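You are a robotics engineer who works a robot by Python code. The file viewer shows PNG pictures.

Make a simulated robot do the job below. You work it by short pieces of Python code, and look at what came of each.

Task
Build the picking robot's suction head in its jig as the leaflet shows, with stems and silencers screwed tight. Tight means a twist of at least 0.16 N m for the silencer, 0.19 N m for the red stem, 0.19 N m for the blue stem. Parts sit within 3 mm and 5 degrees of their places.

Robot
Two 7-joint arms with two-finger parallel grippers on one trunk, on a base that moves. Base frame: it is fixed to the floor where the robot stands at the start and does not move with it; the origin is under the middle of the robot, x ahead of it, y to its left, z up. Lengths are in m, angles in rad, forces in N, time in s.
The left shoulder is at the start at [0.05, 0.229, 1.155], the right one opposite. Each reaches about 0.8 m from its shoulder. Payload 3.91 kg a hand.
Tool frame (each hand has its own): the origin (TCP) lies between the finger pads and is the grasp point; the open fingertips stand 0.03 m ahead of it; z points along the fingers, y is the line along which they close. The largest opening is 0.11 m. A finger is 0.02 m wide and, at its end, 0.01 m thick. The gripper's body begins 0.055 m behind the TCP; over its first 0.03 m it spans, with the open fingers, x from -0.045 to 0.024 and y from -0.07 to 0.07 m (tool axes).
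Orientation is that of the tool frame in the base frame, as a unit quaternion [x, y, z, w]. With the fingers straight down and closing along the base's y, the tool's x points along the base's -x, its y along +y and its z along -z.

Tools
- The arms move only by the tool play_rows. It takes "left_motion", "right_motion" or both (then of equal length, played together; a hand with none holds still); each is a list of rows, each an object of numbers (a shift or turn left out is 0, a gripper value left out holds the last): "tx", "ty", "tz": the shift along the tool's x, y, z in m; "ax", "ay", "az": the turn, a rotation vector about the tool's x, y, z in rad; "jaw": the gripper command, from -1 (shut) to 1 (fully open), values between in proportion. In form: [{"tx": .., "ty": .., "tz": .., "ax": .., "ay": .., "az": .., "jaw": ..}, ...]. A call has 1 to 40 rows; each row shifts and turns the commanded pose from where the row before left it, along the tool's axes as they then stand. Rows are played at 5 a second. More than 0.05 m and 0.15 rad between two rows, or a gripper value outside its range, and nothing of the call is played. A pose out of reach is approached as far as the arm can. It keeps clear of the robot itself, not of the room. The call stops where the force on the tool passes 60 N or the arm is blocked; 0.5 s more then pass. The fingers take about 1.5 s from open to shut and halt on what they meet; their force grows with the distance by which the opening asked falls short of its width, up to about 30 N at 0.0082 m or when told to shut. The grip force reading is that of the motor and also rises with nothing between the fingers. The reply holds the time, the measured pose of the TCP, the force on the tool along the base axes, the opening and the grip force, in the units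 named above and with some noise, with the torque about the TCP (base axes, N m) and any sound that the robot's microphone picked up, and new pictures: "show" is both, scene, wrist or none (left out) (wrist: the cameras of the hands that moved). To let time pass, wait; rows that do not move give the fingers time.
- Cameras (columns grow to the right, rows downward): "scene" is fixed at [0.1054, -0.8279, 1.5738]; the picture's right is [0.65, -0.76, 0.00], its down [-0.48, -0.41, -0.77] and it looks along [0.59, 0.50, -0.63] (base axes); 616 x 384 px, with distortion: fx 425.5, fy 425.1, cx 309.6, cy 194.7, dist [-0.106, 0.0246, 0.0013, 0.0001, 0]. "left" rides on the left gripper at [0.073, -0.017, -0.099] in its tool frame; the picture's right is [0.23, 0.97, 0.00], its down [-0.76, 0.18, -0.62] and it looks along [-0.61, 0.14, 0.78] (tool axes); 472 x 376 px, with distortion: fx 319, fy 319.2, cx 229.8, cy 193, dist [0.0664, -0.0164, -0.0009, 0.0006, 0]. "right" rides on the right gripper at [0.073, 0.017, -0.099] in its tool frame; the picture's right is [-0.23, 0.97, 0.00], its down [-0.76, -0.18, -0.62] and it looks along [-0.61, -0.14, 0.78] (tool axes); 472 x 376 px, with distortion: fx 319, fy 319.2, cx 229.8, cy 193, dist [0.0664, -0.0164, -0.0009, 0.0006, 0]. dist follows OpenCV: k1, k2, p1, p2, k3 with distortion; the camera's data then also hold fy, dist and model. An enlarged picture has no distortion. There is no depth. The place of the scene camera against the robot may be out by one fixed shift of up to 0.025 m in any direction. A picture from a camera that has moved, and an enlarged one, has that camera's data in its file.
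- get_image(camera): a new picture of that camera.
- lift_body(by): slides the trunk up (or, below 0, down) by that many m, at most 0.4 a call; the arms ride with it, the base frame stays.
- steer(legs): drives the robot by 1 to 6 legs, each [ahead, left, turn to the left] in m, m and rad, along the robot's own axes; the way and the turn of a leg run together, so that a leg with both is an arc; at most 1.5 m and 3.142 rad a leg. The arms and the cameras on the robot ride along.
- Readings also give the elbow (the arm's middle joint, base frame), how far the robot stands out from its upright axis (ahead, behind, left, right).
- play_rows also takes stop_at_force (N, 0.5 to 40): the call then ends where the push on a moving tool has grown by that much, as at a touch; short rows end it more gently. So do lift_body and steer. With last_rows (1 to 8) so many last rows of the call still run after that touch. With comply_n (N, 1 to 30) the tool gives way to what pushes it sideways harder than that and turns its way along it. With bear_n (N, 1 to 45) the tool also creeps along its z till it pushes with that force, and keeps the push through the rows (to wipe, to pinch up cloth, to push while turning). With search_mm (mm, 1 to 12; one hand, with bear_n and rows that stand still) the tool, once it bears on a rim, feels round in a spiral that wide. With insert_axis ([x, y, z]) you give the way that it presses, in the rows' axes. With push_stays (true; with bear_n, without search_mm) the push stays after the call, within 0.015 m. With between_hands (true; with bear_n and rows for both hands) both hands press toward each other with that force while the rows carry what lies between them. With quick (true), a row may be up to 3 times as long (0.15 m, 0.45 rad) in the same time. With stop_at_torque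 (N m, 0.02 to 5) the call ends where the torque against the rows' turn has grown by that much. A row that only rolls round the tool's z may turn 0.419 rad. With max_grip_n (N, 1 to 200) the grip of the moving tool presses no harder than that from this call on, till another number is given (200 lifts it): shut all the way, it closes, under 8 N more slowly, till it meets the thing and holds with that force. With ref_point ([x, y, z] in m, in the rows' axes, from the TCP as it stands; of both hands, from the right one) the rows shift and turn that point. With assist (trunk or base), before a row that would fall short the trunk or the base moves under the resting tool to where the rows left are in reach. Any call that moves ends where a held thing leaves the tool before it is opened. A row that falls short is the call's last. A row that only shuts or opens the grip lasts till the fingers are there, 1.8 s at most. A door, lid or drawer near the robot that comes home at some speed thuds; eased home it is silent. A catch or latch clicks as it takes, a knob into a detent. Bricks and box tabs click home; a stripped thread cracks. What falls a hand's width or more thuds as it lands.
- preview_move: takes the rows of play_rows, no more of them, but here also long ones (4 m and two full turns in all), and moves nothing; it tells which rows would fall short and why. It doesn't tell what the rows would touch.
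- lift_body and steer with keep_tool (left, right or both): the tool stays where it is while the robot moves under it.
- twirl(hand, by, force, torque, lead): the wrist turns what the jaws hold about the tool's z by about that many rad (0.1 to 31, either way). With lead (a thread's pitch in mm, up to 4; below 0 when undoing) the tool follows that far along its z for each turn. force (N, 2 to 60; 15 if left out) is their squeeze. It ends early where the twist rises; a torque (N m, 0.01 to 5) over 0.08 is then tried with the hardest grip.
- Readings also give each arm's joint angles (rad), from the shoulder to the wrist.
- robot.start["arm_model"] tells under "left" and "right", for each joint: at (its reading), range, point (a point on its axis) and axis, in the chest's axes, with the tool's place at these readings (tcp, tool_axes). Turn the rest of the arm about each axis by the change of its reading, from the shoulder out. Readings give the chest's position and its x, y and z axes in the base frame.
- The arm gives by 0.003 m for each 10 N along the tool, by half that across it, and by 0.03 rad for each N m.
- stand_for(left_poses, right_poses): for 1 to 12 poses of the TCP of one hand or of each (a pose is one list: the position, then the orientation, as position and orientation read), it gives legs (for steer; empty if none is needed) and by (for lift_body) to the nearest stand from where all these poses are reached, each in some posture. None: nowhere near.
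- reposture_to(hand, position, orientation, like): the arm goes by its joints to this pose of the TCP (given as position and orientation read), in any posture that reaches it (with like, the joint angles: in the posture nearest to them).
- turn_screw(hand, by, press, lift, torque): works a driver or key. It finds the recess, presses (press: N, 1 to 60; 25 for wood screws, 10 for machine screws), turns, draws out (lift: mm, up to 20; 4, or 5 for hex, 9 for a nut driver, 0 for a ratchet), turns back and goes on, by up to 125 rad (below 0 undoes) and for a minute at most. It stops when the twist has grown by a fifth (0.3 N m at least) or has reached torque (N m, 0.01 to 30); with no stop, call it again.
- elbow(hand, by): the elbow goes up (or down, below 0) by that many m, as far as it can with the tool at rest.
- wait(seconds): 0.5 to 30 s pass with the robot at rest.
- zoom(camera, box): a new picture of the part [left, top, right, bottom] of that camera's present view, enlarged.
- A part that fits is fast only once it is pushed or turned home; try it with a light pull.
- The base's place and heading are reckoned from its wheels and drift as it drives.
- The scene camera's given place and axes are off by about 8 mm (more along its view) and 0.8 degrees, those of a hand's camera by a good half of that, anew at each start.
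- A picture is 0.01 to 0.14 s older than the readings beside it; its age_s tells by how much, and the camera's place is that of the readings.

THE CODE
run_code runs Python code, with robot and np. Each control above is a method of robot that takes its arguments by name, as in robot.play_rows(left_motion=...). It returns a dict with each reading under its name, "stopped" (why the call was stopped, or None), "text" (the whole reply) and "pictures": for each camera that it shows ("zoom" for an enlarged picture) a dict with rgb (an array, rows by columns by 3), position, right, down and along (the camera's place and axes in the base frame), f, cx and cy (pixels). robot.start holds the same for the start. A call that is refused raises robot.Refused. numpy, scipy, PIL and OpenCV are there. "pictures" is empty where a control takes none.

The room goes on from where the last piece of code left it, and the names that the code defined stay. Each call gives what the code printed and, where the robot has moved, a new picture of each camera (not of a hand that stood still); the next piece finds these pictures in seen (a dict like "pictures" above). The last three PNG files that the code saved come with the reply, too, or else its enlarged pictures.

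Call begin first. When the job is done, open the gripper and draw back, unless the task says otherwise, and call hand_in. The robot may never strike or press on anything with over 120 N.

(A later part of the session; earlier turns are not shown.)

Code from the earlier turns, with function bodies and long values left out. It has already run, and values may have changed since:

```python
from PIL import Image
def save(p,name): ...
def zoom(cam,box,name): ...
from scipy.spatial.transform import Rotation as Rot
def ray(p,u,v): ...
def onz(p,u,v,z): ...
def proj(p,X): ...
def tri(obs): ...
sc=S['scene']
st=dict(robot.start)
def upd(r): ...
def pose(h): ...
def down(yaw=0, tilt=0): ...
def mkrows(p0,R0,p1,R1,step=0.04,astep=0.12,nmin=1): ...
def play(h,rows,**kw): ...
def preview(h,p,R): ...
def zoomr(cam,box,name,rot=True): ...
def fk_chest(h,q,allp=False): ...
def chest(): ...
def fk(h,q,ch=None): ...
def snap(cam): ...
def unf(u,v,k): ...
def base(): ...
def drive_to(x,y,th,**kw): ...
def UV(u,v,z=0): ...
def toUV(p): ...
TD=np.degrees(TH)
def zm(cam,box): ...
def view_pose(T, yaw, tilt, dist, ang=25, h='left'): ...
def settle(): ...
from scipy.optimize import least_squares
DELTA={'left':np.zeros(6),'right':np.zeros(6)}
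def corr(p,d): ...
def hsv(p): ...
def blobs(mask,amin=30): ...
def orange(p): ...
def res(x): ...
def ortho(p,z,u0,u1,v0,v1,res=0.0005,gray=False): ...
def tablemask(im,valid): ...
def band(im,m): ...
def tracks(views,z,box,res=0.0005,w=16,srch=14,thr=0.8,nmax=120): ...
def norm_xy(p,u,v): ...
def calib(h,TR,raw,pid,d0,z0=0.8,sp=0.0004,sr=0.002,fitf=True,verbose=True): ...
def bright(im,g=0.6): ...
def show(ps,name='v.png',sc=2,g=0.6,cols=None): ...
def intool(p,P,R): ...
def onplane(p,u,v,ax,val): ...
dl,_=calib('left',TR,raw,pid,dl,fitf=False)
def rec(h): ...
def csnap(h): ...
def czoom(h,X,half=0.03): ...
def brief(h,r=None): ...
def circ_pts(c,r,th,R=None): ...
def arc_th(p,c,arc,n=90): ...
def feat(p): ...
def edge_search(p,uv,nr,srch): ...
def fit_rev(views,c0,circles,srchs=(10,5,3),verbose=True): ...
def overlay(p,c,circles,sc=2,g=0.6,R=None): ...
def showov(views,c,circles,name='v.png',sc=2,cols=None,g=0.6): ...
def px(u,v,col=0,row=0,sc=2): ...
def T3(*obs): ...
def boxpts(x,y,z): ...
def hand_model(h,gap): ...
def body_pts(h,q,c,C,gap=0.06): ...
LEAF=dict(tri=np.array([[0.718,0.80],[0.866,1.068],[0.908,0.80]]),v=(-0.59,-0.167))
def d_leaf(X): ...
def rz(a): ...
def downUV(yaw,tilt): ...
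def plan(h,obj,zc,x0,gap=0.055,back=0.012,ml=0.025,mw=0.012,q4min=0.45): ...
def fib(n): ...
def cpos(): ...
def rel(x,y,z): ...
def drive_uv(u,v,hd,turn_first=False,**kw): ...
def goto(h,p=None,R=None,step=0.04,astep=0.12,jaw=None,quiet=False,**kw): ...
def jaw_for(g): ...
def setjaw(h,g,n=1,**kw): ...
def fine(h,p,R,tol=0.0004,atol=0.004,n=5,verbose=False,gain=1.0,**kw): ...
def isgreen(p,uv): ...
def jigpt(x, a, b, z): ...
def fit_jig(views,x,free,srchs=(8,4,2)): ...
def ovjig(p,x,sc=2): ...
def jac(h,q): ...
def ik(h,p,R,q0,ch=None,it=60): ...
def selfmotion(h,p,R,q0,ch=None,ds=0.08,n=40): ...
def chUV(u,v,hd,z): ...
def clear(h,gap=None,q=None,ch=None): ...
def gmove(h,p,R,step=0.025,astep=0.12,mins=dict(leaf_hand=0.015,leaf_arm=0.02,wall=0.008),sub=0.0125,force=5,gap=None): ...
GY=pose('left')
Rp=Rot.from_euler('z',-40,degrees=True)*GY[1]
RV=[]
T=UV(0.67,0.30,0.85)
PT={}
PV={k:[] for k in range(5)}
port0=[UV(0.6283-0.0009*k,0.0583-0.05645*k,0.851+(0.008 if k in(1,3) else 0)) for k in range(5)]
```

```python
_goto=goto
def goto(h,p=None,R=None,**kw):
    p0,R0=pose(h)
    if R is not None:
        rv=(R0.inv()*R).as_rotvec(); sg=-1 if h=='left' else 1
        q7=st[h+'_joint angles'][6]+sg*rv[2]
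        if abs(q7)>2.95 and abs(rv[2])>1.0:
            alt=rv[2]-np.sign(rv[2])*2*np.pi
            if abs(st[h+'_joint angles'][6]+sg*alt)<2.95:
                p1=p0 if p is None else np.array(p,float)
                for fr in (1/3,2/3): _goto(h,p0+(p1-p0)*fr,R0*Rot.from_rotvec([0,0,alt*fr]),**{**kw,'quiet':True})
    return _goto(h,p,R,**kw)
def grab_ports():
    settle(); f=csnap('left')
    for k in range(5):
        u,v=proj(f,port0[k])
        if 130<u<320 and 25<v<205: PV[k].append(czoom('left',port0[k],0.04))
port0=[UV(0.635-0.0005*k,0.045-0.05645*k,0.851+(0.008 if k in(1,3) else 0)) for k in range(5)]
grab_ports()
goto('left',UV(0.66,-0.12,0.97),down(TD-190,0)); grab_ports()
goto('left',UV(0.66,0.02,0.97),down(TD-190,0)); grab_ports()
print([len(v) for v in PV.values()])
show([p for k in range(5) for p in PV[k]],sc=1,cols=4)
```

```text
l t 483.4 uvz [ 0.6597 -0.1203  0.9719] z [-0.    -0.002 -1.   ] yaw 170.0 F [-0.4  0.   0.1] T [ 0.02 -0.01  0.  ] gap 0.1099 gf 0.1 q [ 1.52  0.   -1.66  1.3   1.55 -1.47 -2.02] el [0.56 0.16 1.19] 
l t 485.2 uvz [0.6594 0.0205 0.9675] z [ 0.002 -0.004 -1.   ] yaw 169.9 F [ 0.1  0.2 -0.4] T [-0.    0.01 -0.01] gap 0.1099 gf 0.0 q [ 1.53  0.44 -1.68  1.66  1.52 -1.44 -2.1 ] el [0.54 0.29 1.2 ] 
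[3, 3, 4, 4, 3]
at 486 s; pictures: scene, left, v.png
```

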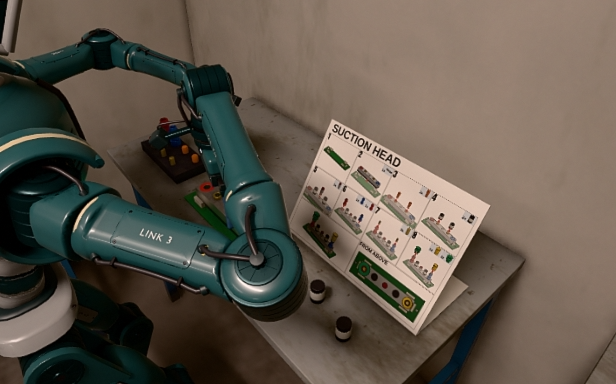

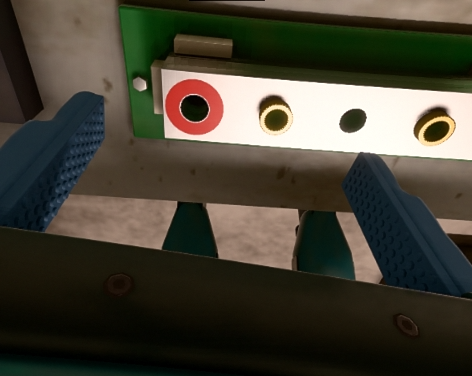

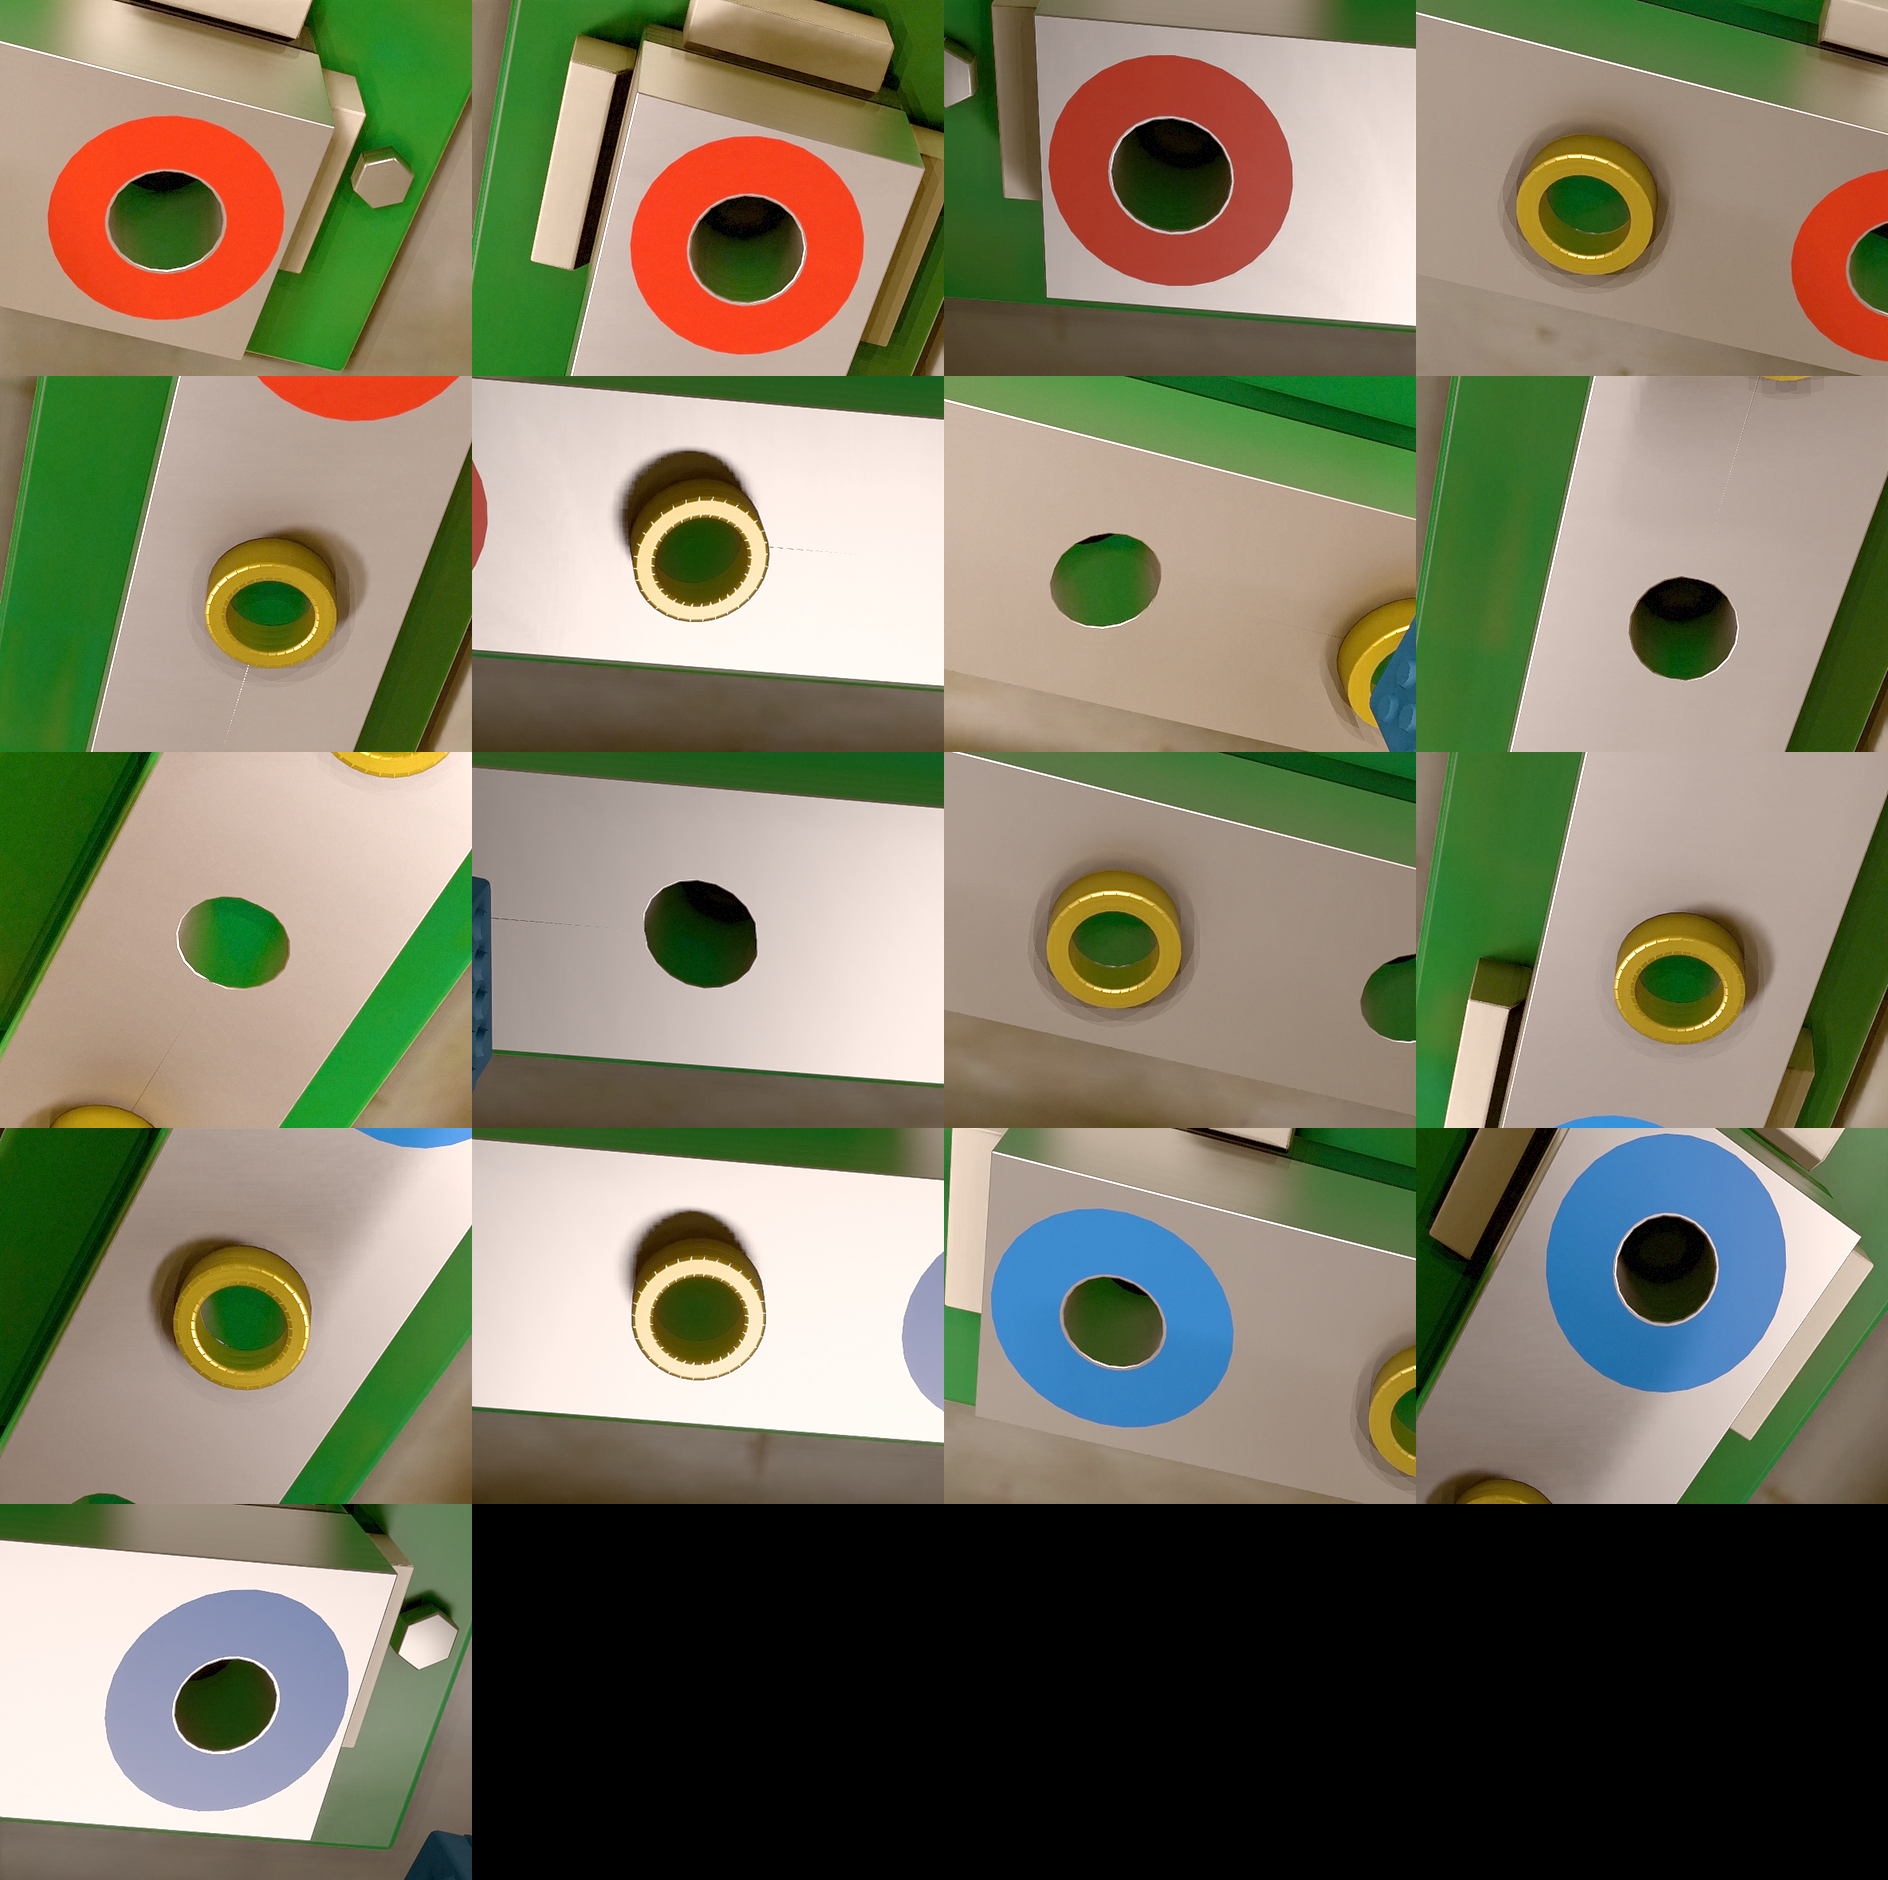

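```python
init={0:[(166,220),(747-472,247),(1171-944,174)],1:[(1585-1416,214),(271,615-376),(702-472,560-376)],2:[(1105-944,580-376),(1683-1416,628-376),(233,942-752),(701-472,934-752)],3:[(1114-944,949-752),(1680-1416,992-752),(242,1332-1128),(698-472,1319-1128)],4:[(1113-944,1321-1128),(1666-1416,1268-1128),(226,1705-1504)]}
PORT={};PC={}
for k in range(5):
    X,e=tri([(p,*uv) for p,uv in zip(PV[k],init[k])]); print(k,toUV(X),(e*1000).round(1))
    circ={0:[(0.0203,X[2],'all','rz'),(0.0098,X[2],'all','r')],4:[(0.0203,X[2],'all','rz'),(0.0084,X[2],'all','r')],2:[(0.0092,X[2],'all','rz')]}.get(k,[(0.0115,X[2],'far','rz'),(0.0115,0.851,'near','r'),(0.0075,X[2],'near','rz')])
    c,kk=fit_rev(PV[k],X,circ,srchs=(8,4)); PORT[k]=c; PC[k]=kk
    print('    per view',[((toUV(np.r_[fit_rev([p],c,[(r,z,a,'') for r,z,a,_ in kk[:2]],srchs=(8,4),verbose=False)[0]-c,0]))[:2]*1000).round(1) for p in PV[k]])
showov(PV[1]+PV[3][:1],PORT[1],PC[1],cols=2)
```

```text
0 [0.6374 0.0479 0.8503] [0.6 1.1 1.5]
axis uv [0.6378 0.0483] circles [(np.float64(0.0203), np.float64(0.8508)), (np.float64(0.0098), np.float64(0.8503))] med res 0.51
    per view [array([ 0.1, -0. ]), array([-0.1,  0.1]), array([-1.1, -1.4])]
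1 [ 0.6354 -0.009   0.8585] [0.5 1.  1.4]
axis uv [ 0.6356 -0.0085] circles [(np.float64(0.0118), np.float64(0.8581)), (np.float64(0.0115), np.float64(0.851)), (np.float64(0.0076), np.float64(0.8585))] med res 1.12
    per view [array([ 0.1, -0.1]), array([-0.1,  0.3]), array([ 0.5, -0.2])]
2 [ 0.6338 -0.0659  0.8488] [0.3 0.6 0.3 0.8]
axis uv [ 0.6336 -0.0658] circles [(np.float64(0.0093), np.float64(0.8492))] med res 1.29
    per view [array([-0. ,  0.2]), array([0.7, 0.2]), array([-0.2,  0. ]), array([ 0.1, -0.8])]
3 [ 0.6317 -0.1218  0.8573] [0.5 1.  0.8 0.9]
axis uv [ 0.6317 -0.1218] circles [(np.float64(0.0115), np.float64(0.8573)), (np.float64(0.0122), np.float64(0.851)), (np.float64(0.0079), np.float64(0.8574))] med res 1.33
    per view [array([-0.1,  0.3]), array([0.7, 0.2]), array([-0.4,  0. ]), array([-0.2, -1. ])]
4 [ 0.6294 -0.1793  0.849 ] [0.8 0.1 0.7]
axis uv [ 0.6293 -0.1791] circles [(np.float64(0.0204), np.float64(0.8497)), (np.float64(0.0085), np.float64(0.849))] med res 1.23
    per view [array([0.1, 0.7]), array([-0.1,  0. ]), array([ 0.2, -0.8])]
at 486 s; pictures: v.png
```

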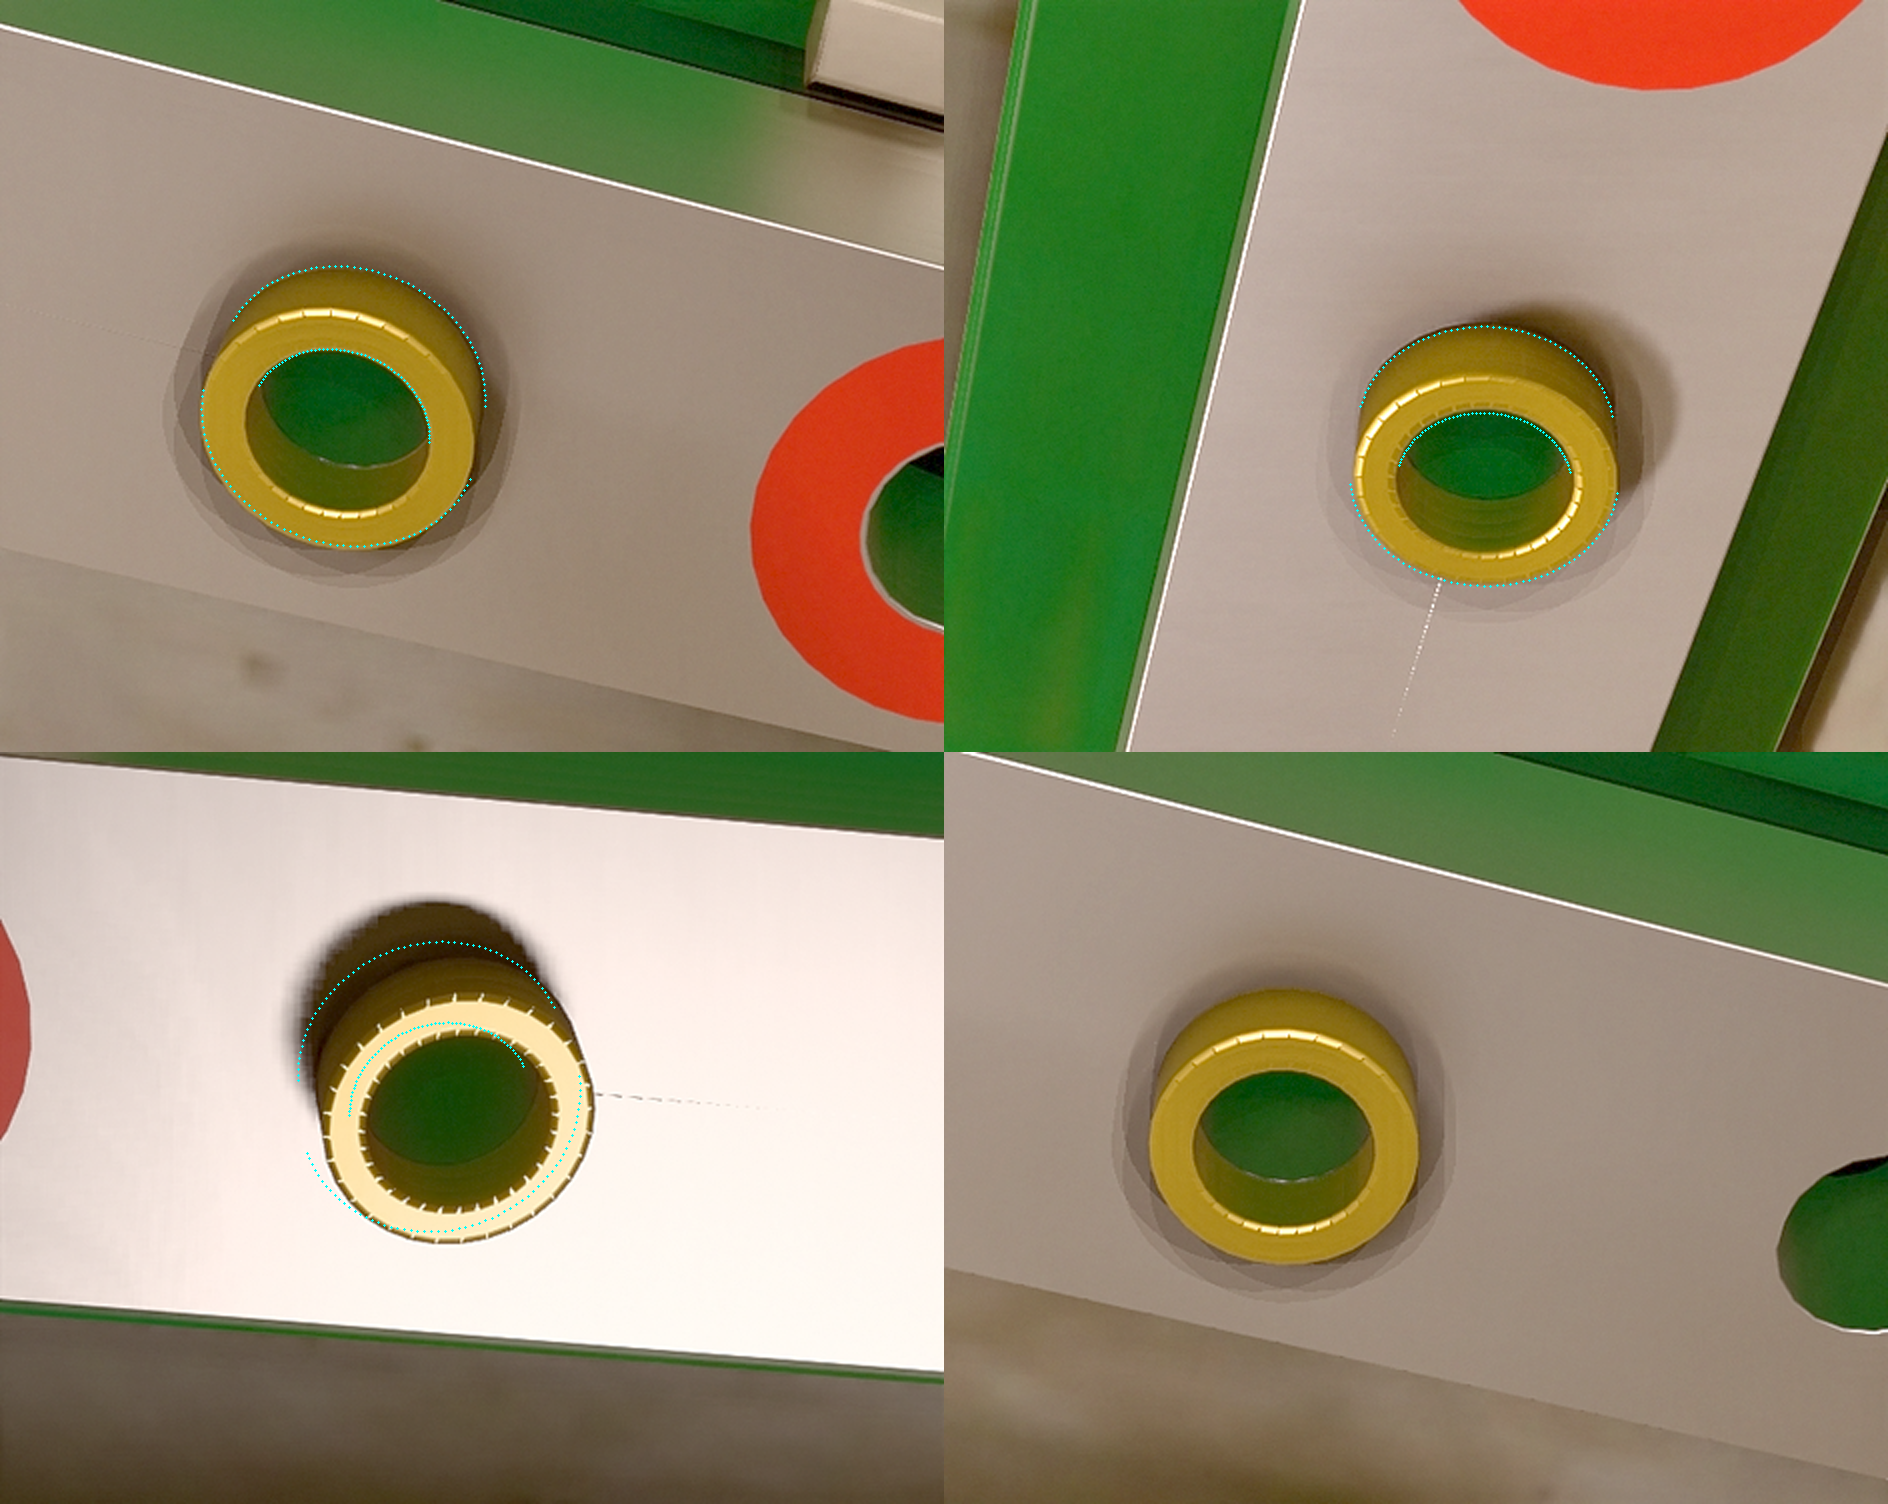

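```python
goto('right',UV(0.42,-0.53,0.98),down(TD-40,0))
goto('left',UV(0.66,0.12,0.99),down(TD-140,0),quiet=True)
O1=UV(*PT['or1']); O1[2]=0.845
CV=[]
for yaw,tilt,dist in [(-160,0,0.2),(-20,-10,0.2),(-90,0,0.2)]:
    p,R=view_pose(O1,TD+yaw,tilt,dist,ang=30); p[2]=max(p[2],0.945); 
    goto('left',p,R,jaw=jaw_for(0.06)); settle(); CV.append(czoom('left',O1,0.025))
def szoom(X,half=0.03,cam=None):
    cam=cam or sc; u,v=proj(cam,X); d=(np.array(X)-cam['position'])@cam['along']; w=max(half/d*425,16); hh=w*384/616
    return zm('scene',[u-w,v-hh,u+w,v+hh])
show(CV,cols=2); SZ=szoom(UV(0.634,-0.065,0.85),0.15); show([SZ],'w.png')
```

```text
r t 488.3 uvz [ 0.4209 -0.5286  0.9813] z [ 0.001 -0.002 -1.   ] yaw -39.9 F [-0.1 -0.   0.7] T [ 0.02 -0.04  0.01] gap 0.1098 gf 0.0 q [ 1.15  2.07 -1.44  2.24 -1.56  1.26 -2.26] el [ 0.14 -0.56  1.26] 
l t 491.6 uvz [0.72   0.2106 0.945 ] z [-0.007  0.004 -1.   ] yaw -160.0 F [-0.2  0.3  0. ] T [-0.01  0.03  0.01] gap 0.0603 gf 0.0 q [ 1.48  0.78 -1.67  1.47  1.52 -1.41 -2.1 ] el [0.48 0.38 1.18] 
l t 496.6 uvz [0.66   0.2254 0.9443] z [ 0.169 -0.058 -0.984] yaw -19.6 F [-0.7 -0.4  0.2] T [-0.01 -0.02  0.  ] gap 0.0603 gf 0.1 q [ 1.39  1.07 -1.6   1.89  1.34 -1.26  0.5 ] el [0.41 0.44 1.18] 
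l t 499.7 uvz [0.6981 0.2333 0.9448] z [-0.006 -0.    -1.   ] yaw -90.4 F [-0.1  0.1 -0.9] T [ 0.01 -0.01 -0.03] gap 0.0603 gf 0.1 q [ 1.43  0.88 -1.61  1.57  1.48 -1.42 -0.89] el [0.46 0.41 1.18]
at 500 s; pictures: scene, right, left, v.png, w.png
```

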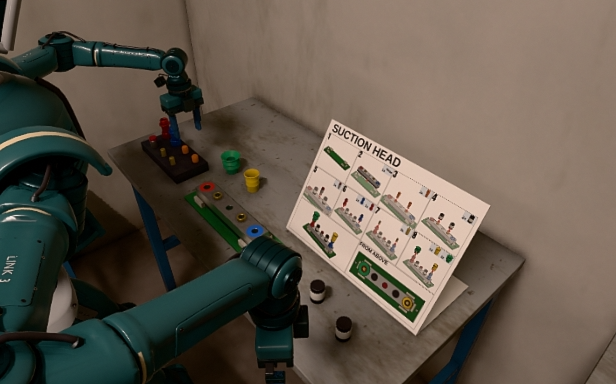

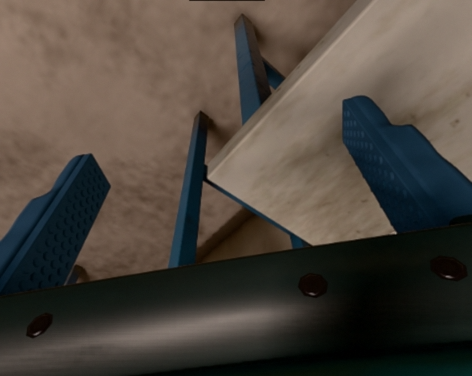

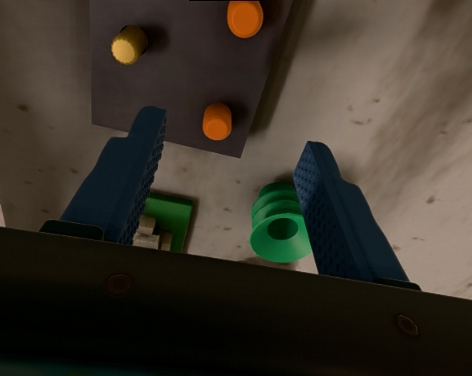

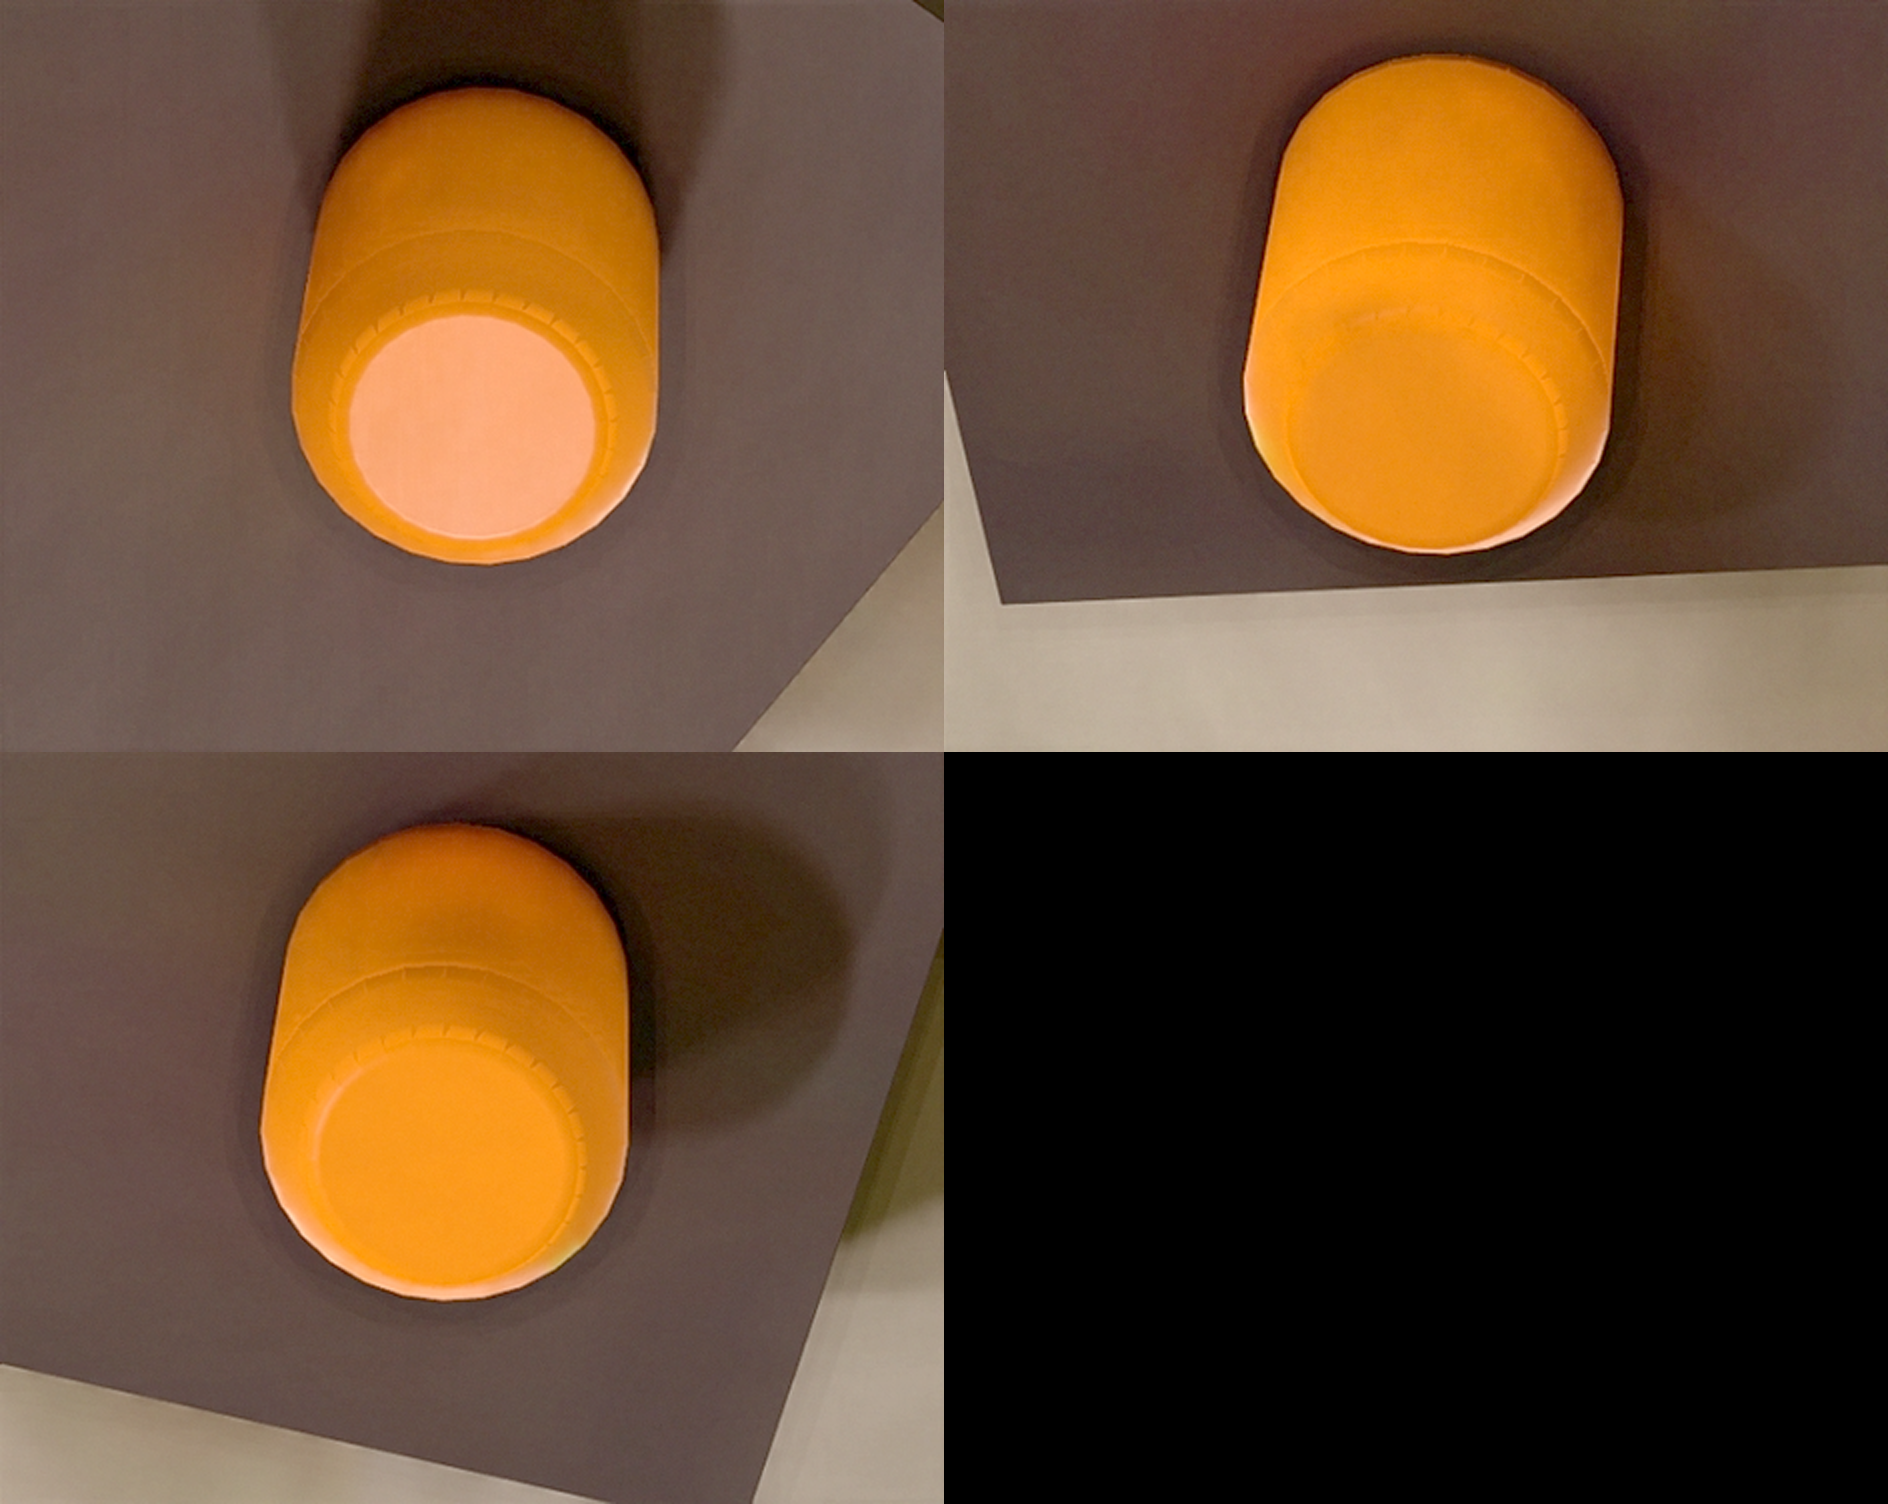

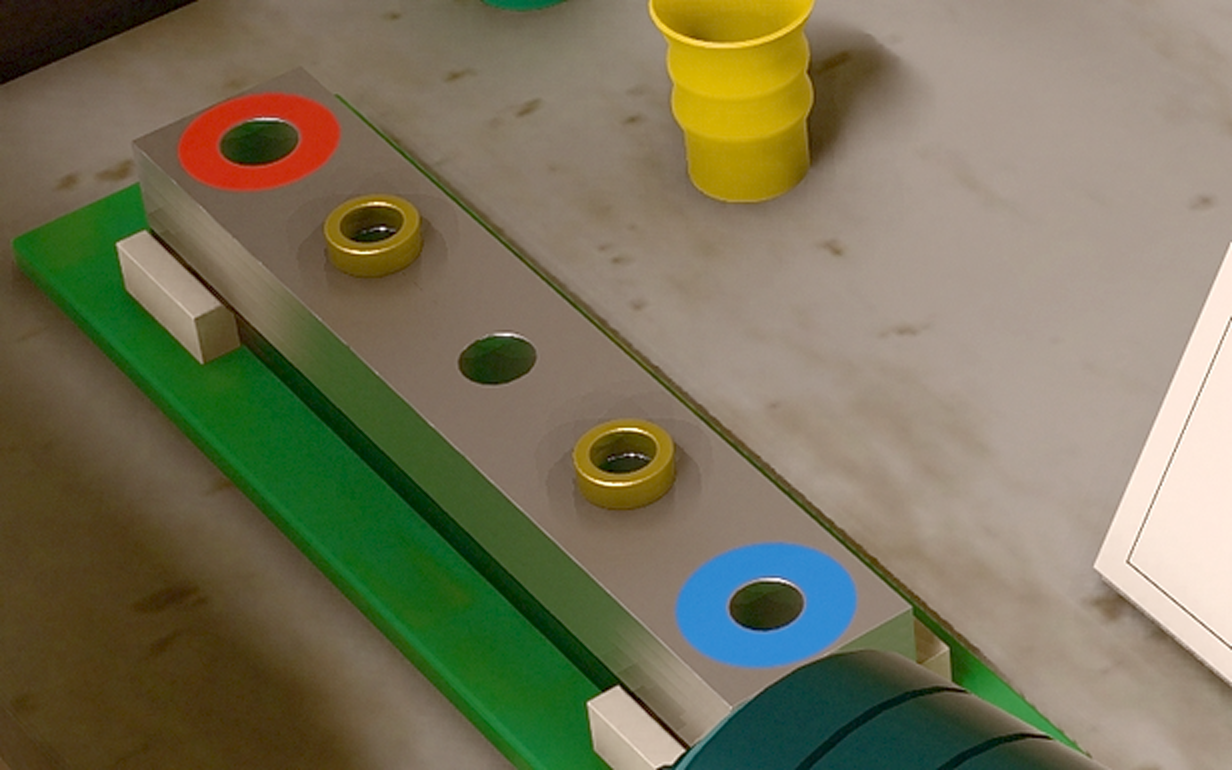

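```python
X,e=tri([(CV[0],*px(472,427)),(CV[1],*px(1424,436,1)),(CV[2],*px(445,1162,0,1))]); print(toUV(X),e)
co,ko=fit_rev(CV,X,[(0.0085,X[2]-0.003,'far','rz'),(0.0085,0.833,'near','rz')],srchs=(20,10,5)); showov(CV[:2],co,ko)
print('rack corner',T3((CV[1],*px(1002,604,1)),(RV[1],*px(1358,438,1)),(corr(seen['left'],dl),240,157)))
# scene registration
PZ=[0.850,0.858,0.850,0.858,0.850]
pts3=[np.r_[PORT[k],PZ[k]] for k in range(5)]; pts2=[((u+.5)/2-.5,(v+.5)/2-.5) for u,v in ((259,141),(373,221),(497,359),(624,448),(766,604))]
extra=[(UV(*PT['or2']),(185,147)),(UV(*PT['sens']),(152,136.5)),(UV(*PT['red']),(164.5,120))]
def fs(d): return np.r_[(proj(corr(SZ,d),np.array(pts3))-pts2).ravel()/0.5,np.ravel([proj(corr(sc,d),X)-uv for X,uv in extra])/1.5,d[:3]/0.025,d[3:]/0.025]
s=least_squares(fs,np.zeros(6),x_scale=0.01); DELTA['scene']=s.x; print(s.x,s.fun.round(1))
scc=corr(sc,s.x)
def cszoom(X,half=0.03): return corr(szoom(X,half,scc),DELTA['scene'])
```

```text
[0.6934 0.2068 0.8506] [0.0007 0.0006 0.0009]
axis uv [0.6938 0.2069] circles [(np.float64(0.0096), np.float64(0.8476)), (np.float64(0.0096), np.float64(0.8305))] med res 1.75
rack corner (array([0.7168, 0.1772, 0.8295]), array([1.2, 0.9, 0.8]))
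[-0.0099  0.0322 -0.003   0.0212  0.0358  0.0112] [ 0.9 -0.3 -2.1 -0.2  1.4 -0.5 -0.1  1.6 -0.1 -0.7 -0.2  0.6  0.8  0.8 -0.1  0.1 -0.4  1.3 -0.1  0.8  1.4  0.4]
at 500 s; pictures: v.png
```

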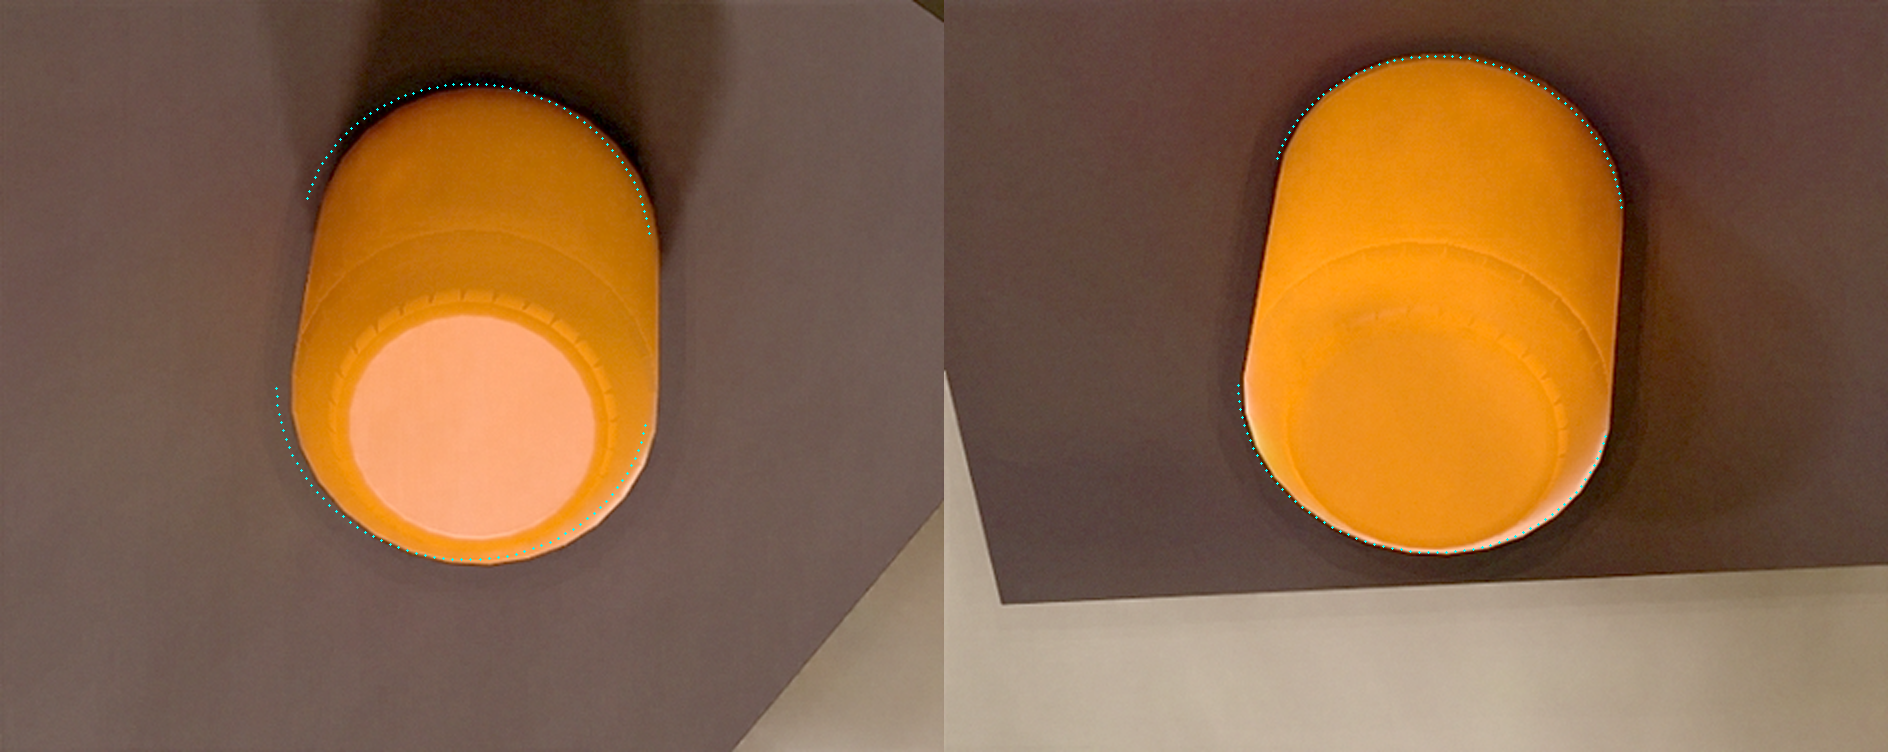

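```python
def fine(h,p,R,tol=0.0005,ztol=0.0012,atol=0.008,n=10,verbose=False,gain=0.55,**kw):
    p=np.array(p,float)
    for i in range(n+1):
        p0,R0=pose(h); e=p-p0; a=(R0.inv()*R).as_rotvec()
        if verbose: print('  err mm',(toUV(e)*1000).round(1),'mrad',(a*1000).round(1))
        if i==n or (np.linalg.norm(e[:2])<tol and abs(e[2])<ztol and np.linalg.norm(a[:2])<atol and abs(a[2])<0.02): break
        g=gain if np.linalg.norm(e)<0.003 else 1.0
        r=play(h,mkrows(p0,R0,p0+g*e,R0*Rot.from_rotvec(g*a),0.01,0.05)+[{}],**kw)
        if r['stopped']: print(r['stopped']); break
    return i,(toUV(e)*1000).round(1),(a*1000).round(1)
R90=down(TD-92,0)
goto('left',np.r_[co,0.89],R90,jaw=jaw_for(0.035),step=0.02)
print(fine('left',np.r_[co,0.888],R90,verbose=True,tol=0.0003))
z=czoom('left',np.r_[co,0.84],0.025)
ORP=[(r,zz_,a,'') for r,zz_,a,_ in ko]
c,_=fit_rev([z],co,ORP,srchs=(20,8,4)); P,R=pose('left'); print('in tool',R.inv().apply(np.r_[c,0.84]-P)); showov([z],c,ORP)
```

```text
l t 501.3 uvz [0.6953 0.2063 0.8894] z [-0.006 -0.    -1.   ] yaw -91.8 F [0.1 0.5 0. ] T [ 0.01 -0.02 -0.04] gap 0.0354 gf 0.1 q [ 1.33  0.81 -1.62  1.55  1.41 -1.34 -0.85] el [0.47 0.39 1.15] 
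  err mm [-1.4  0.6 -1.4] mrad [-5.6  0.5  3. ]
  err mm [-0.3 -0.9 -2.2] mrad [-5.6  0.5  3. ]
  err mm [-0.2  1.   0. ] mrad [10.   0.5  3. ]
  err mm [ 0.5  1.1 -0.9] mrad [ 0.   0.  -4.2]
  err mm [-0.2 -1.6 -0.4] mrad [ 0.   0.  -4.2]
  err mm [-0.2  0.8 -0.5] mrad [0.  0.  5.8]
  err mm [-0.1  0.9 -0.5] mrad [ 0.   0.  -2.7]
  err mm [-0.1  0.9 -0.5] mrad [ 0.   0.  -2.7]
  err mm [1.1 0.4 1.3] mrad [0.  0.  5.8]
  err mm [ 0.9 -0.7  0.1] mrad [ 1.5  1.3 -2.7]
  err mm [-0.7  0.4 -0.2] mrad [ 0.   0.  -2.7]
(10, array([-0.7,  0.4, -0.2]), array([ 0. ,  0. , -2.7]))
axis uv [0.6937 0.2064] circles [(np.float64(0.0096), np.float64(0.8476)), (np.float64(0.0096), np.float64(0.8305))] med res 0.56
in tool [-0.0001 -0.0009  0.0482]
at 507 s; pictures: scene, left, v.png
```

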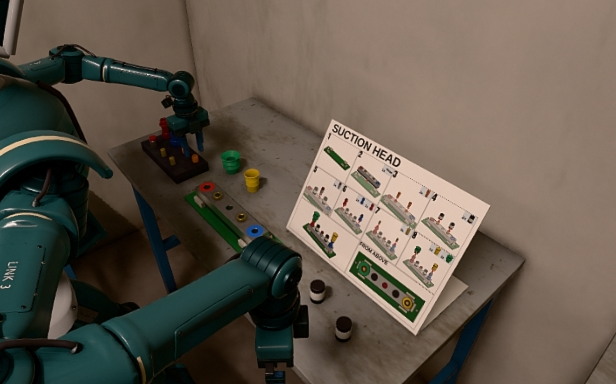

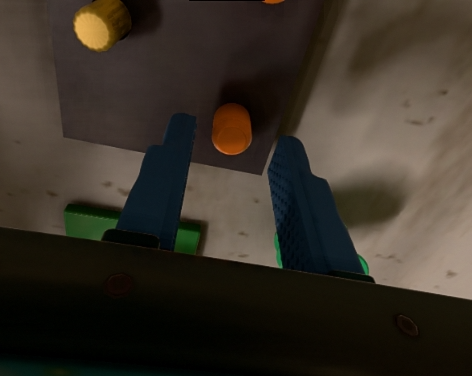

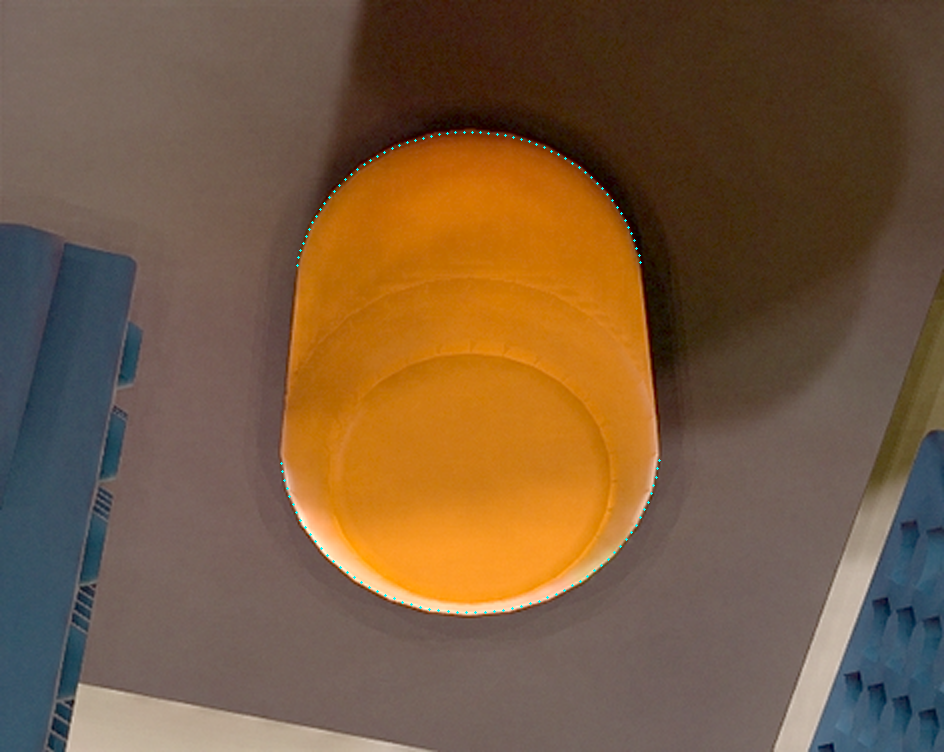

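```python
def tgt(c,z,R,off=(0,0.001)):
    o=R.apply([off[0],off[1],0]); return np.array([c[0]-o[0],c[1]-o[1],z])
def pick(h,c,z,R,prof,grip=200,half=0.025,off=(0,0.001),zc=None):
    r=goto(h,tgt(c,z,R,off),R,step=0.005,stop_at_force=4,quiet=True)
    if r['stopped']: raise RuntimeError('touch on the way down')
    print(fine(h,tgt(c,z,R,off),R,tol=0.0007,n=6))
    zi=czoom(h,np.r_[c,zc or z-0.022],half); c2,_=fit_rev([zi],c,prof,srchs=(12,6,3),verbose=False); P,Rr=pose(h)
    print('before grip, in tool',Rr.inv().apply(np.r_[c2,z-0.022]-P).round(4))
    play(h,[{'jaw':-1}],max_grip_n=grip); upd(robot.wait(seconds=0.6)); brief(h)
    zi2=czoom(h,np.r_[c,zc or z-0.022],half); c3,_=fit_rev([zi2],c2,prof,srchs=(12,6,3),verbose=False); P,Rr=pose(h)
    print('after grip, in tool',Rr.inv().apply(np.r_[c3,z-0.022]-P).round(4))
    Image.fromarray(np.hstack([overlay(zi,c2,prof),overlay(zi2,c3,prof)])).save('pick.png')
    return c3,P,Rr
def rise(h,dz,step=0.004,n=1):
    P,R=pose(h)
    for i in range(1,n+1):
        r=goto(h,P+[0,0,dz*i/n],R,step=step,stop_at_force=20,quiet=True); brief(h)
        if r['stopped']: break
GO=pick('left',c,0.8635,R90,ORP)
rise('left',0.045,n=3)
settle(); P,R=pose('left'); a=czoom('left',P+R.apply([0,0,0.035]),0.035); b=cszoom(P+R.apply([0,0,0.035]),0.05); show([a],'v.png'); show([b],'w.png')
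```

```text
(2, array([-0.3, -0.1, -0.4]), array([ 0. ,  0. , -2.7]))
before grip, in tool [0.0005 0.     0.0224]
l t 511.2 uvz [0.6926 0.206  0.864 ] z [ 0.  0. -1.] yaw -92.2 F [ 0.3  0.1 -0.7] T [0. 0. 0.] gap 0.0176 gf 29.8 q [ 1.31  0.8  -1.67  1.52  1.4  -1.28 -0.86] el [0.47 0.39 1.14] 
after grip, in tool [ 0.0014 -0.0007  0.0225]
l t 512.4 uvz [0.692  0.2073 0.8788] z [ 0.  0. -1.] yaw -92.2 F [ 0.8 -0.1 -0.8] T [ 0.01  0.01 -0.01] gap 0.0176 gf 29.9 q [ 1.34  0.81 -1.66  1.55  1.41 -1.31 -0.85] el [0.47 0.39 1.15] 
l t 513.6 uvz [0.6937 0.2057 0.8937] z [ 0.  0. -1.] yaw -92.2 F [-0.4 -0.3 -0.6] T [-0.01  0.01 -0.01] gap 0.0176 gf 29.7 q [ 1.36  0.82 -1.64  1.56  1.43 -1.34 -0.85] el [0.47 0.39 1.16] 
l t 515.0 uvz [0.692  0.2046 0.9101] z [ 0.  0. -1.] yaw -92.2 F [-0.2 -0.2  0.1] T [ 0.01 -0.02 -0.01] gap 0.0176 gf 30.0 q [ 1.38  0.83 -1.63  1.59  1.44 -1.38 -0.84] el [0.47 0.4  1.16]
at 516 s; pictures: scene, left, pick.png, v.png, w.png
```

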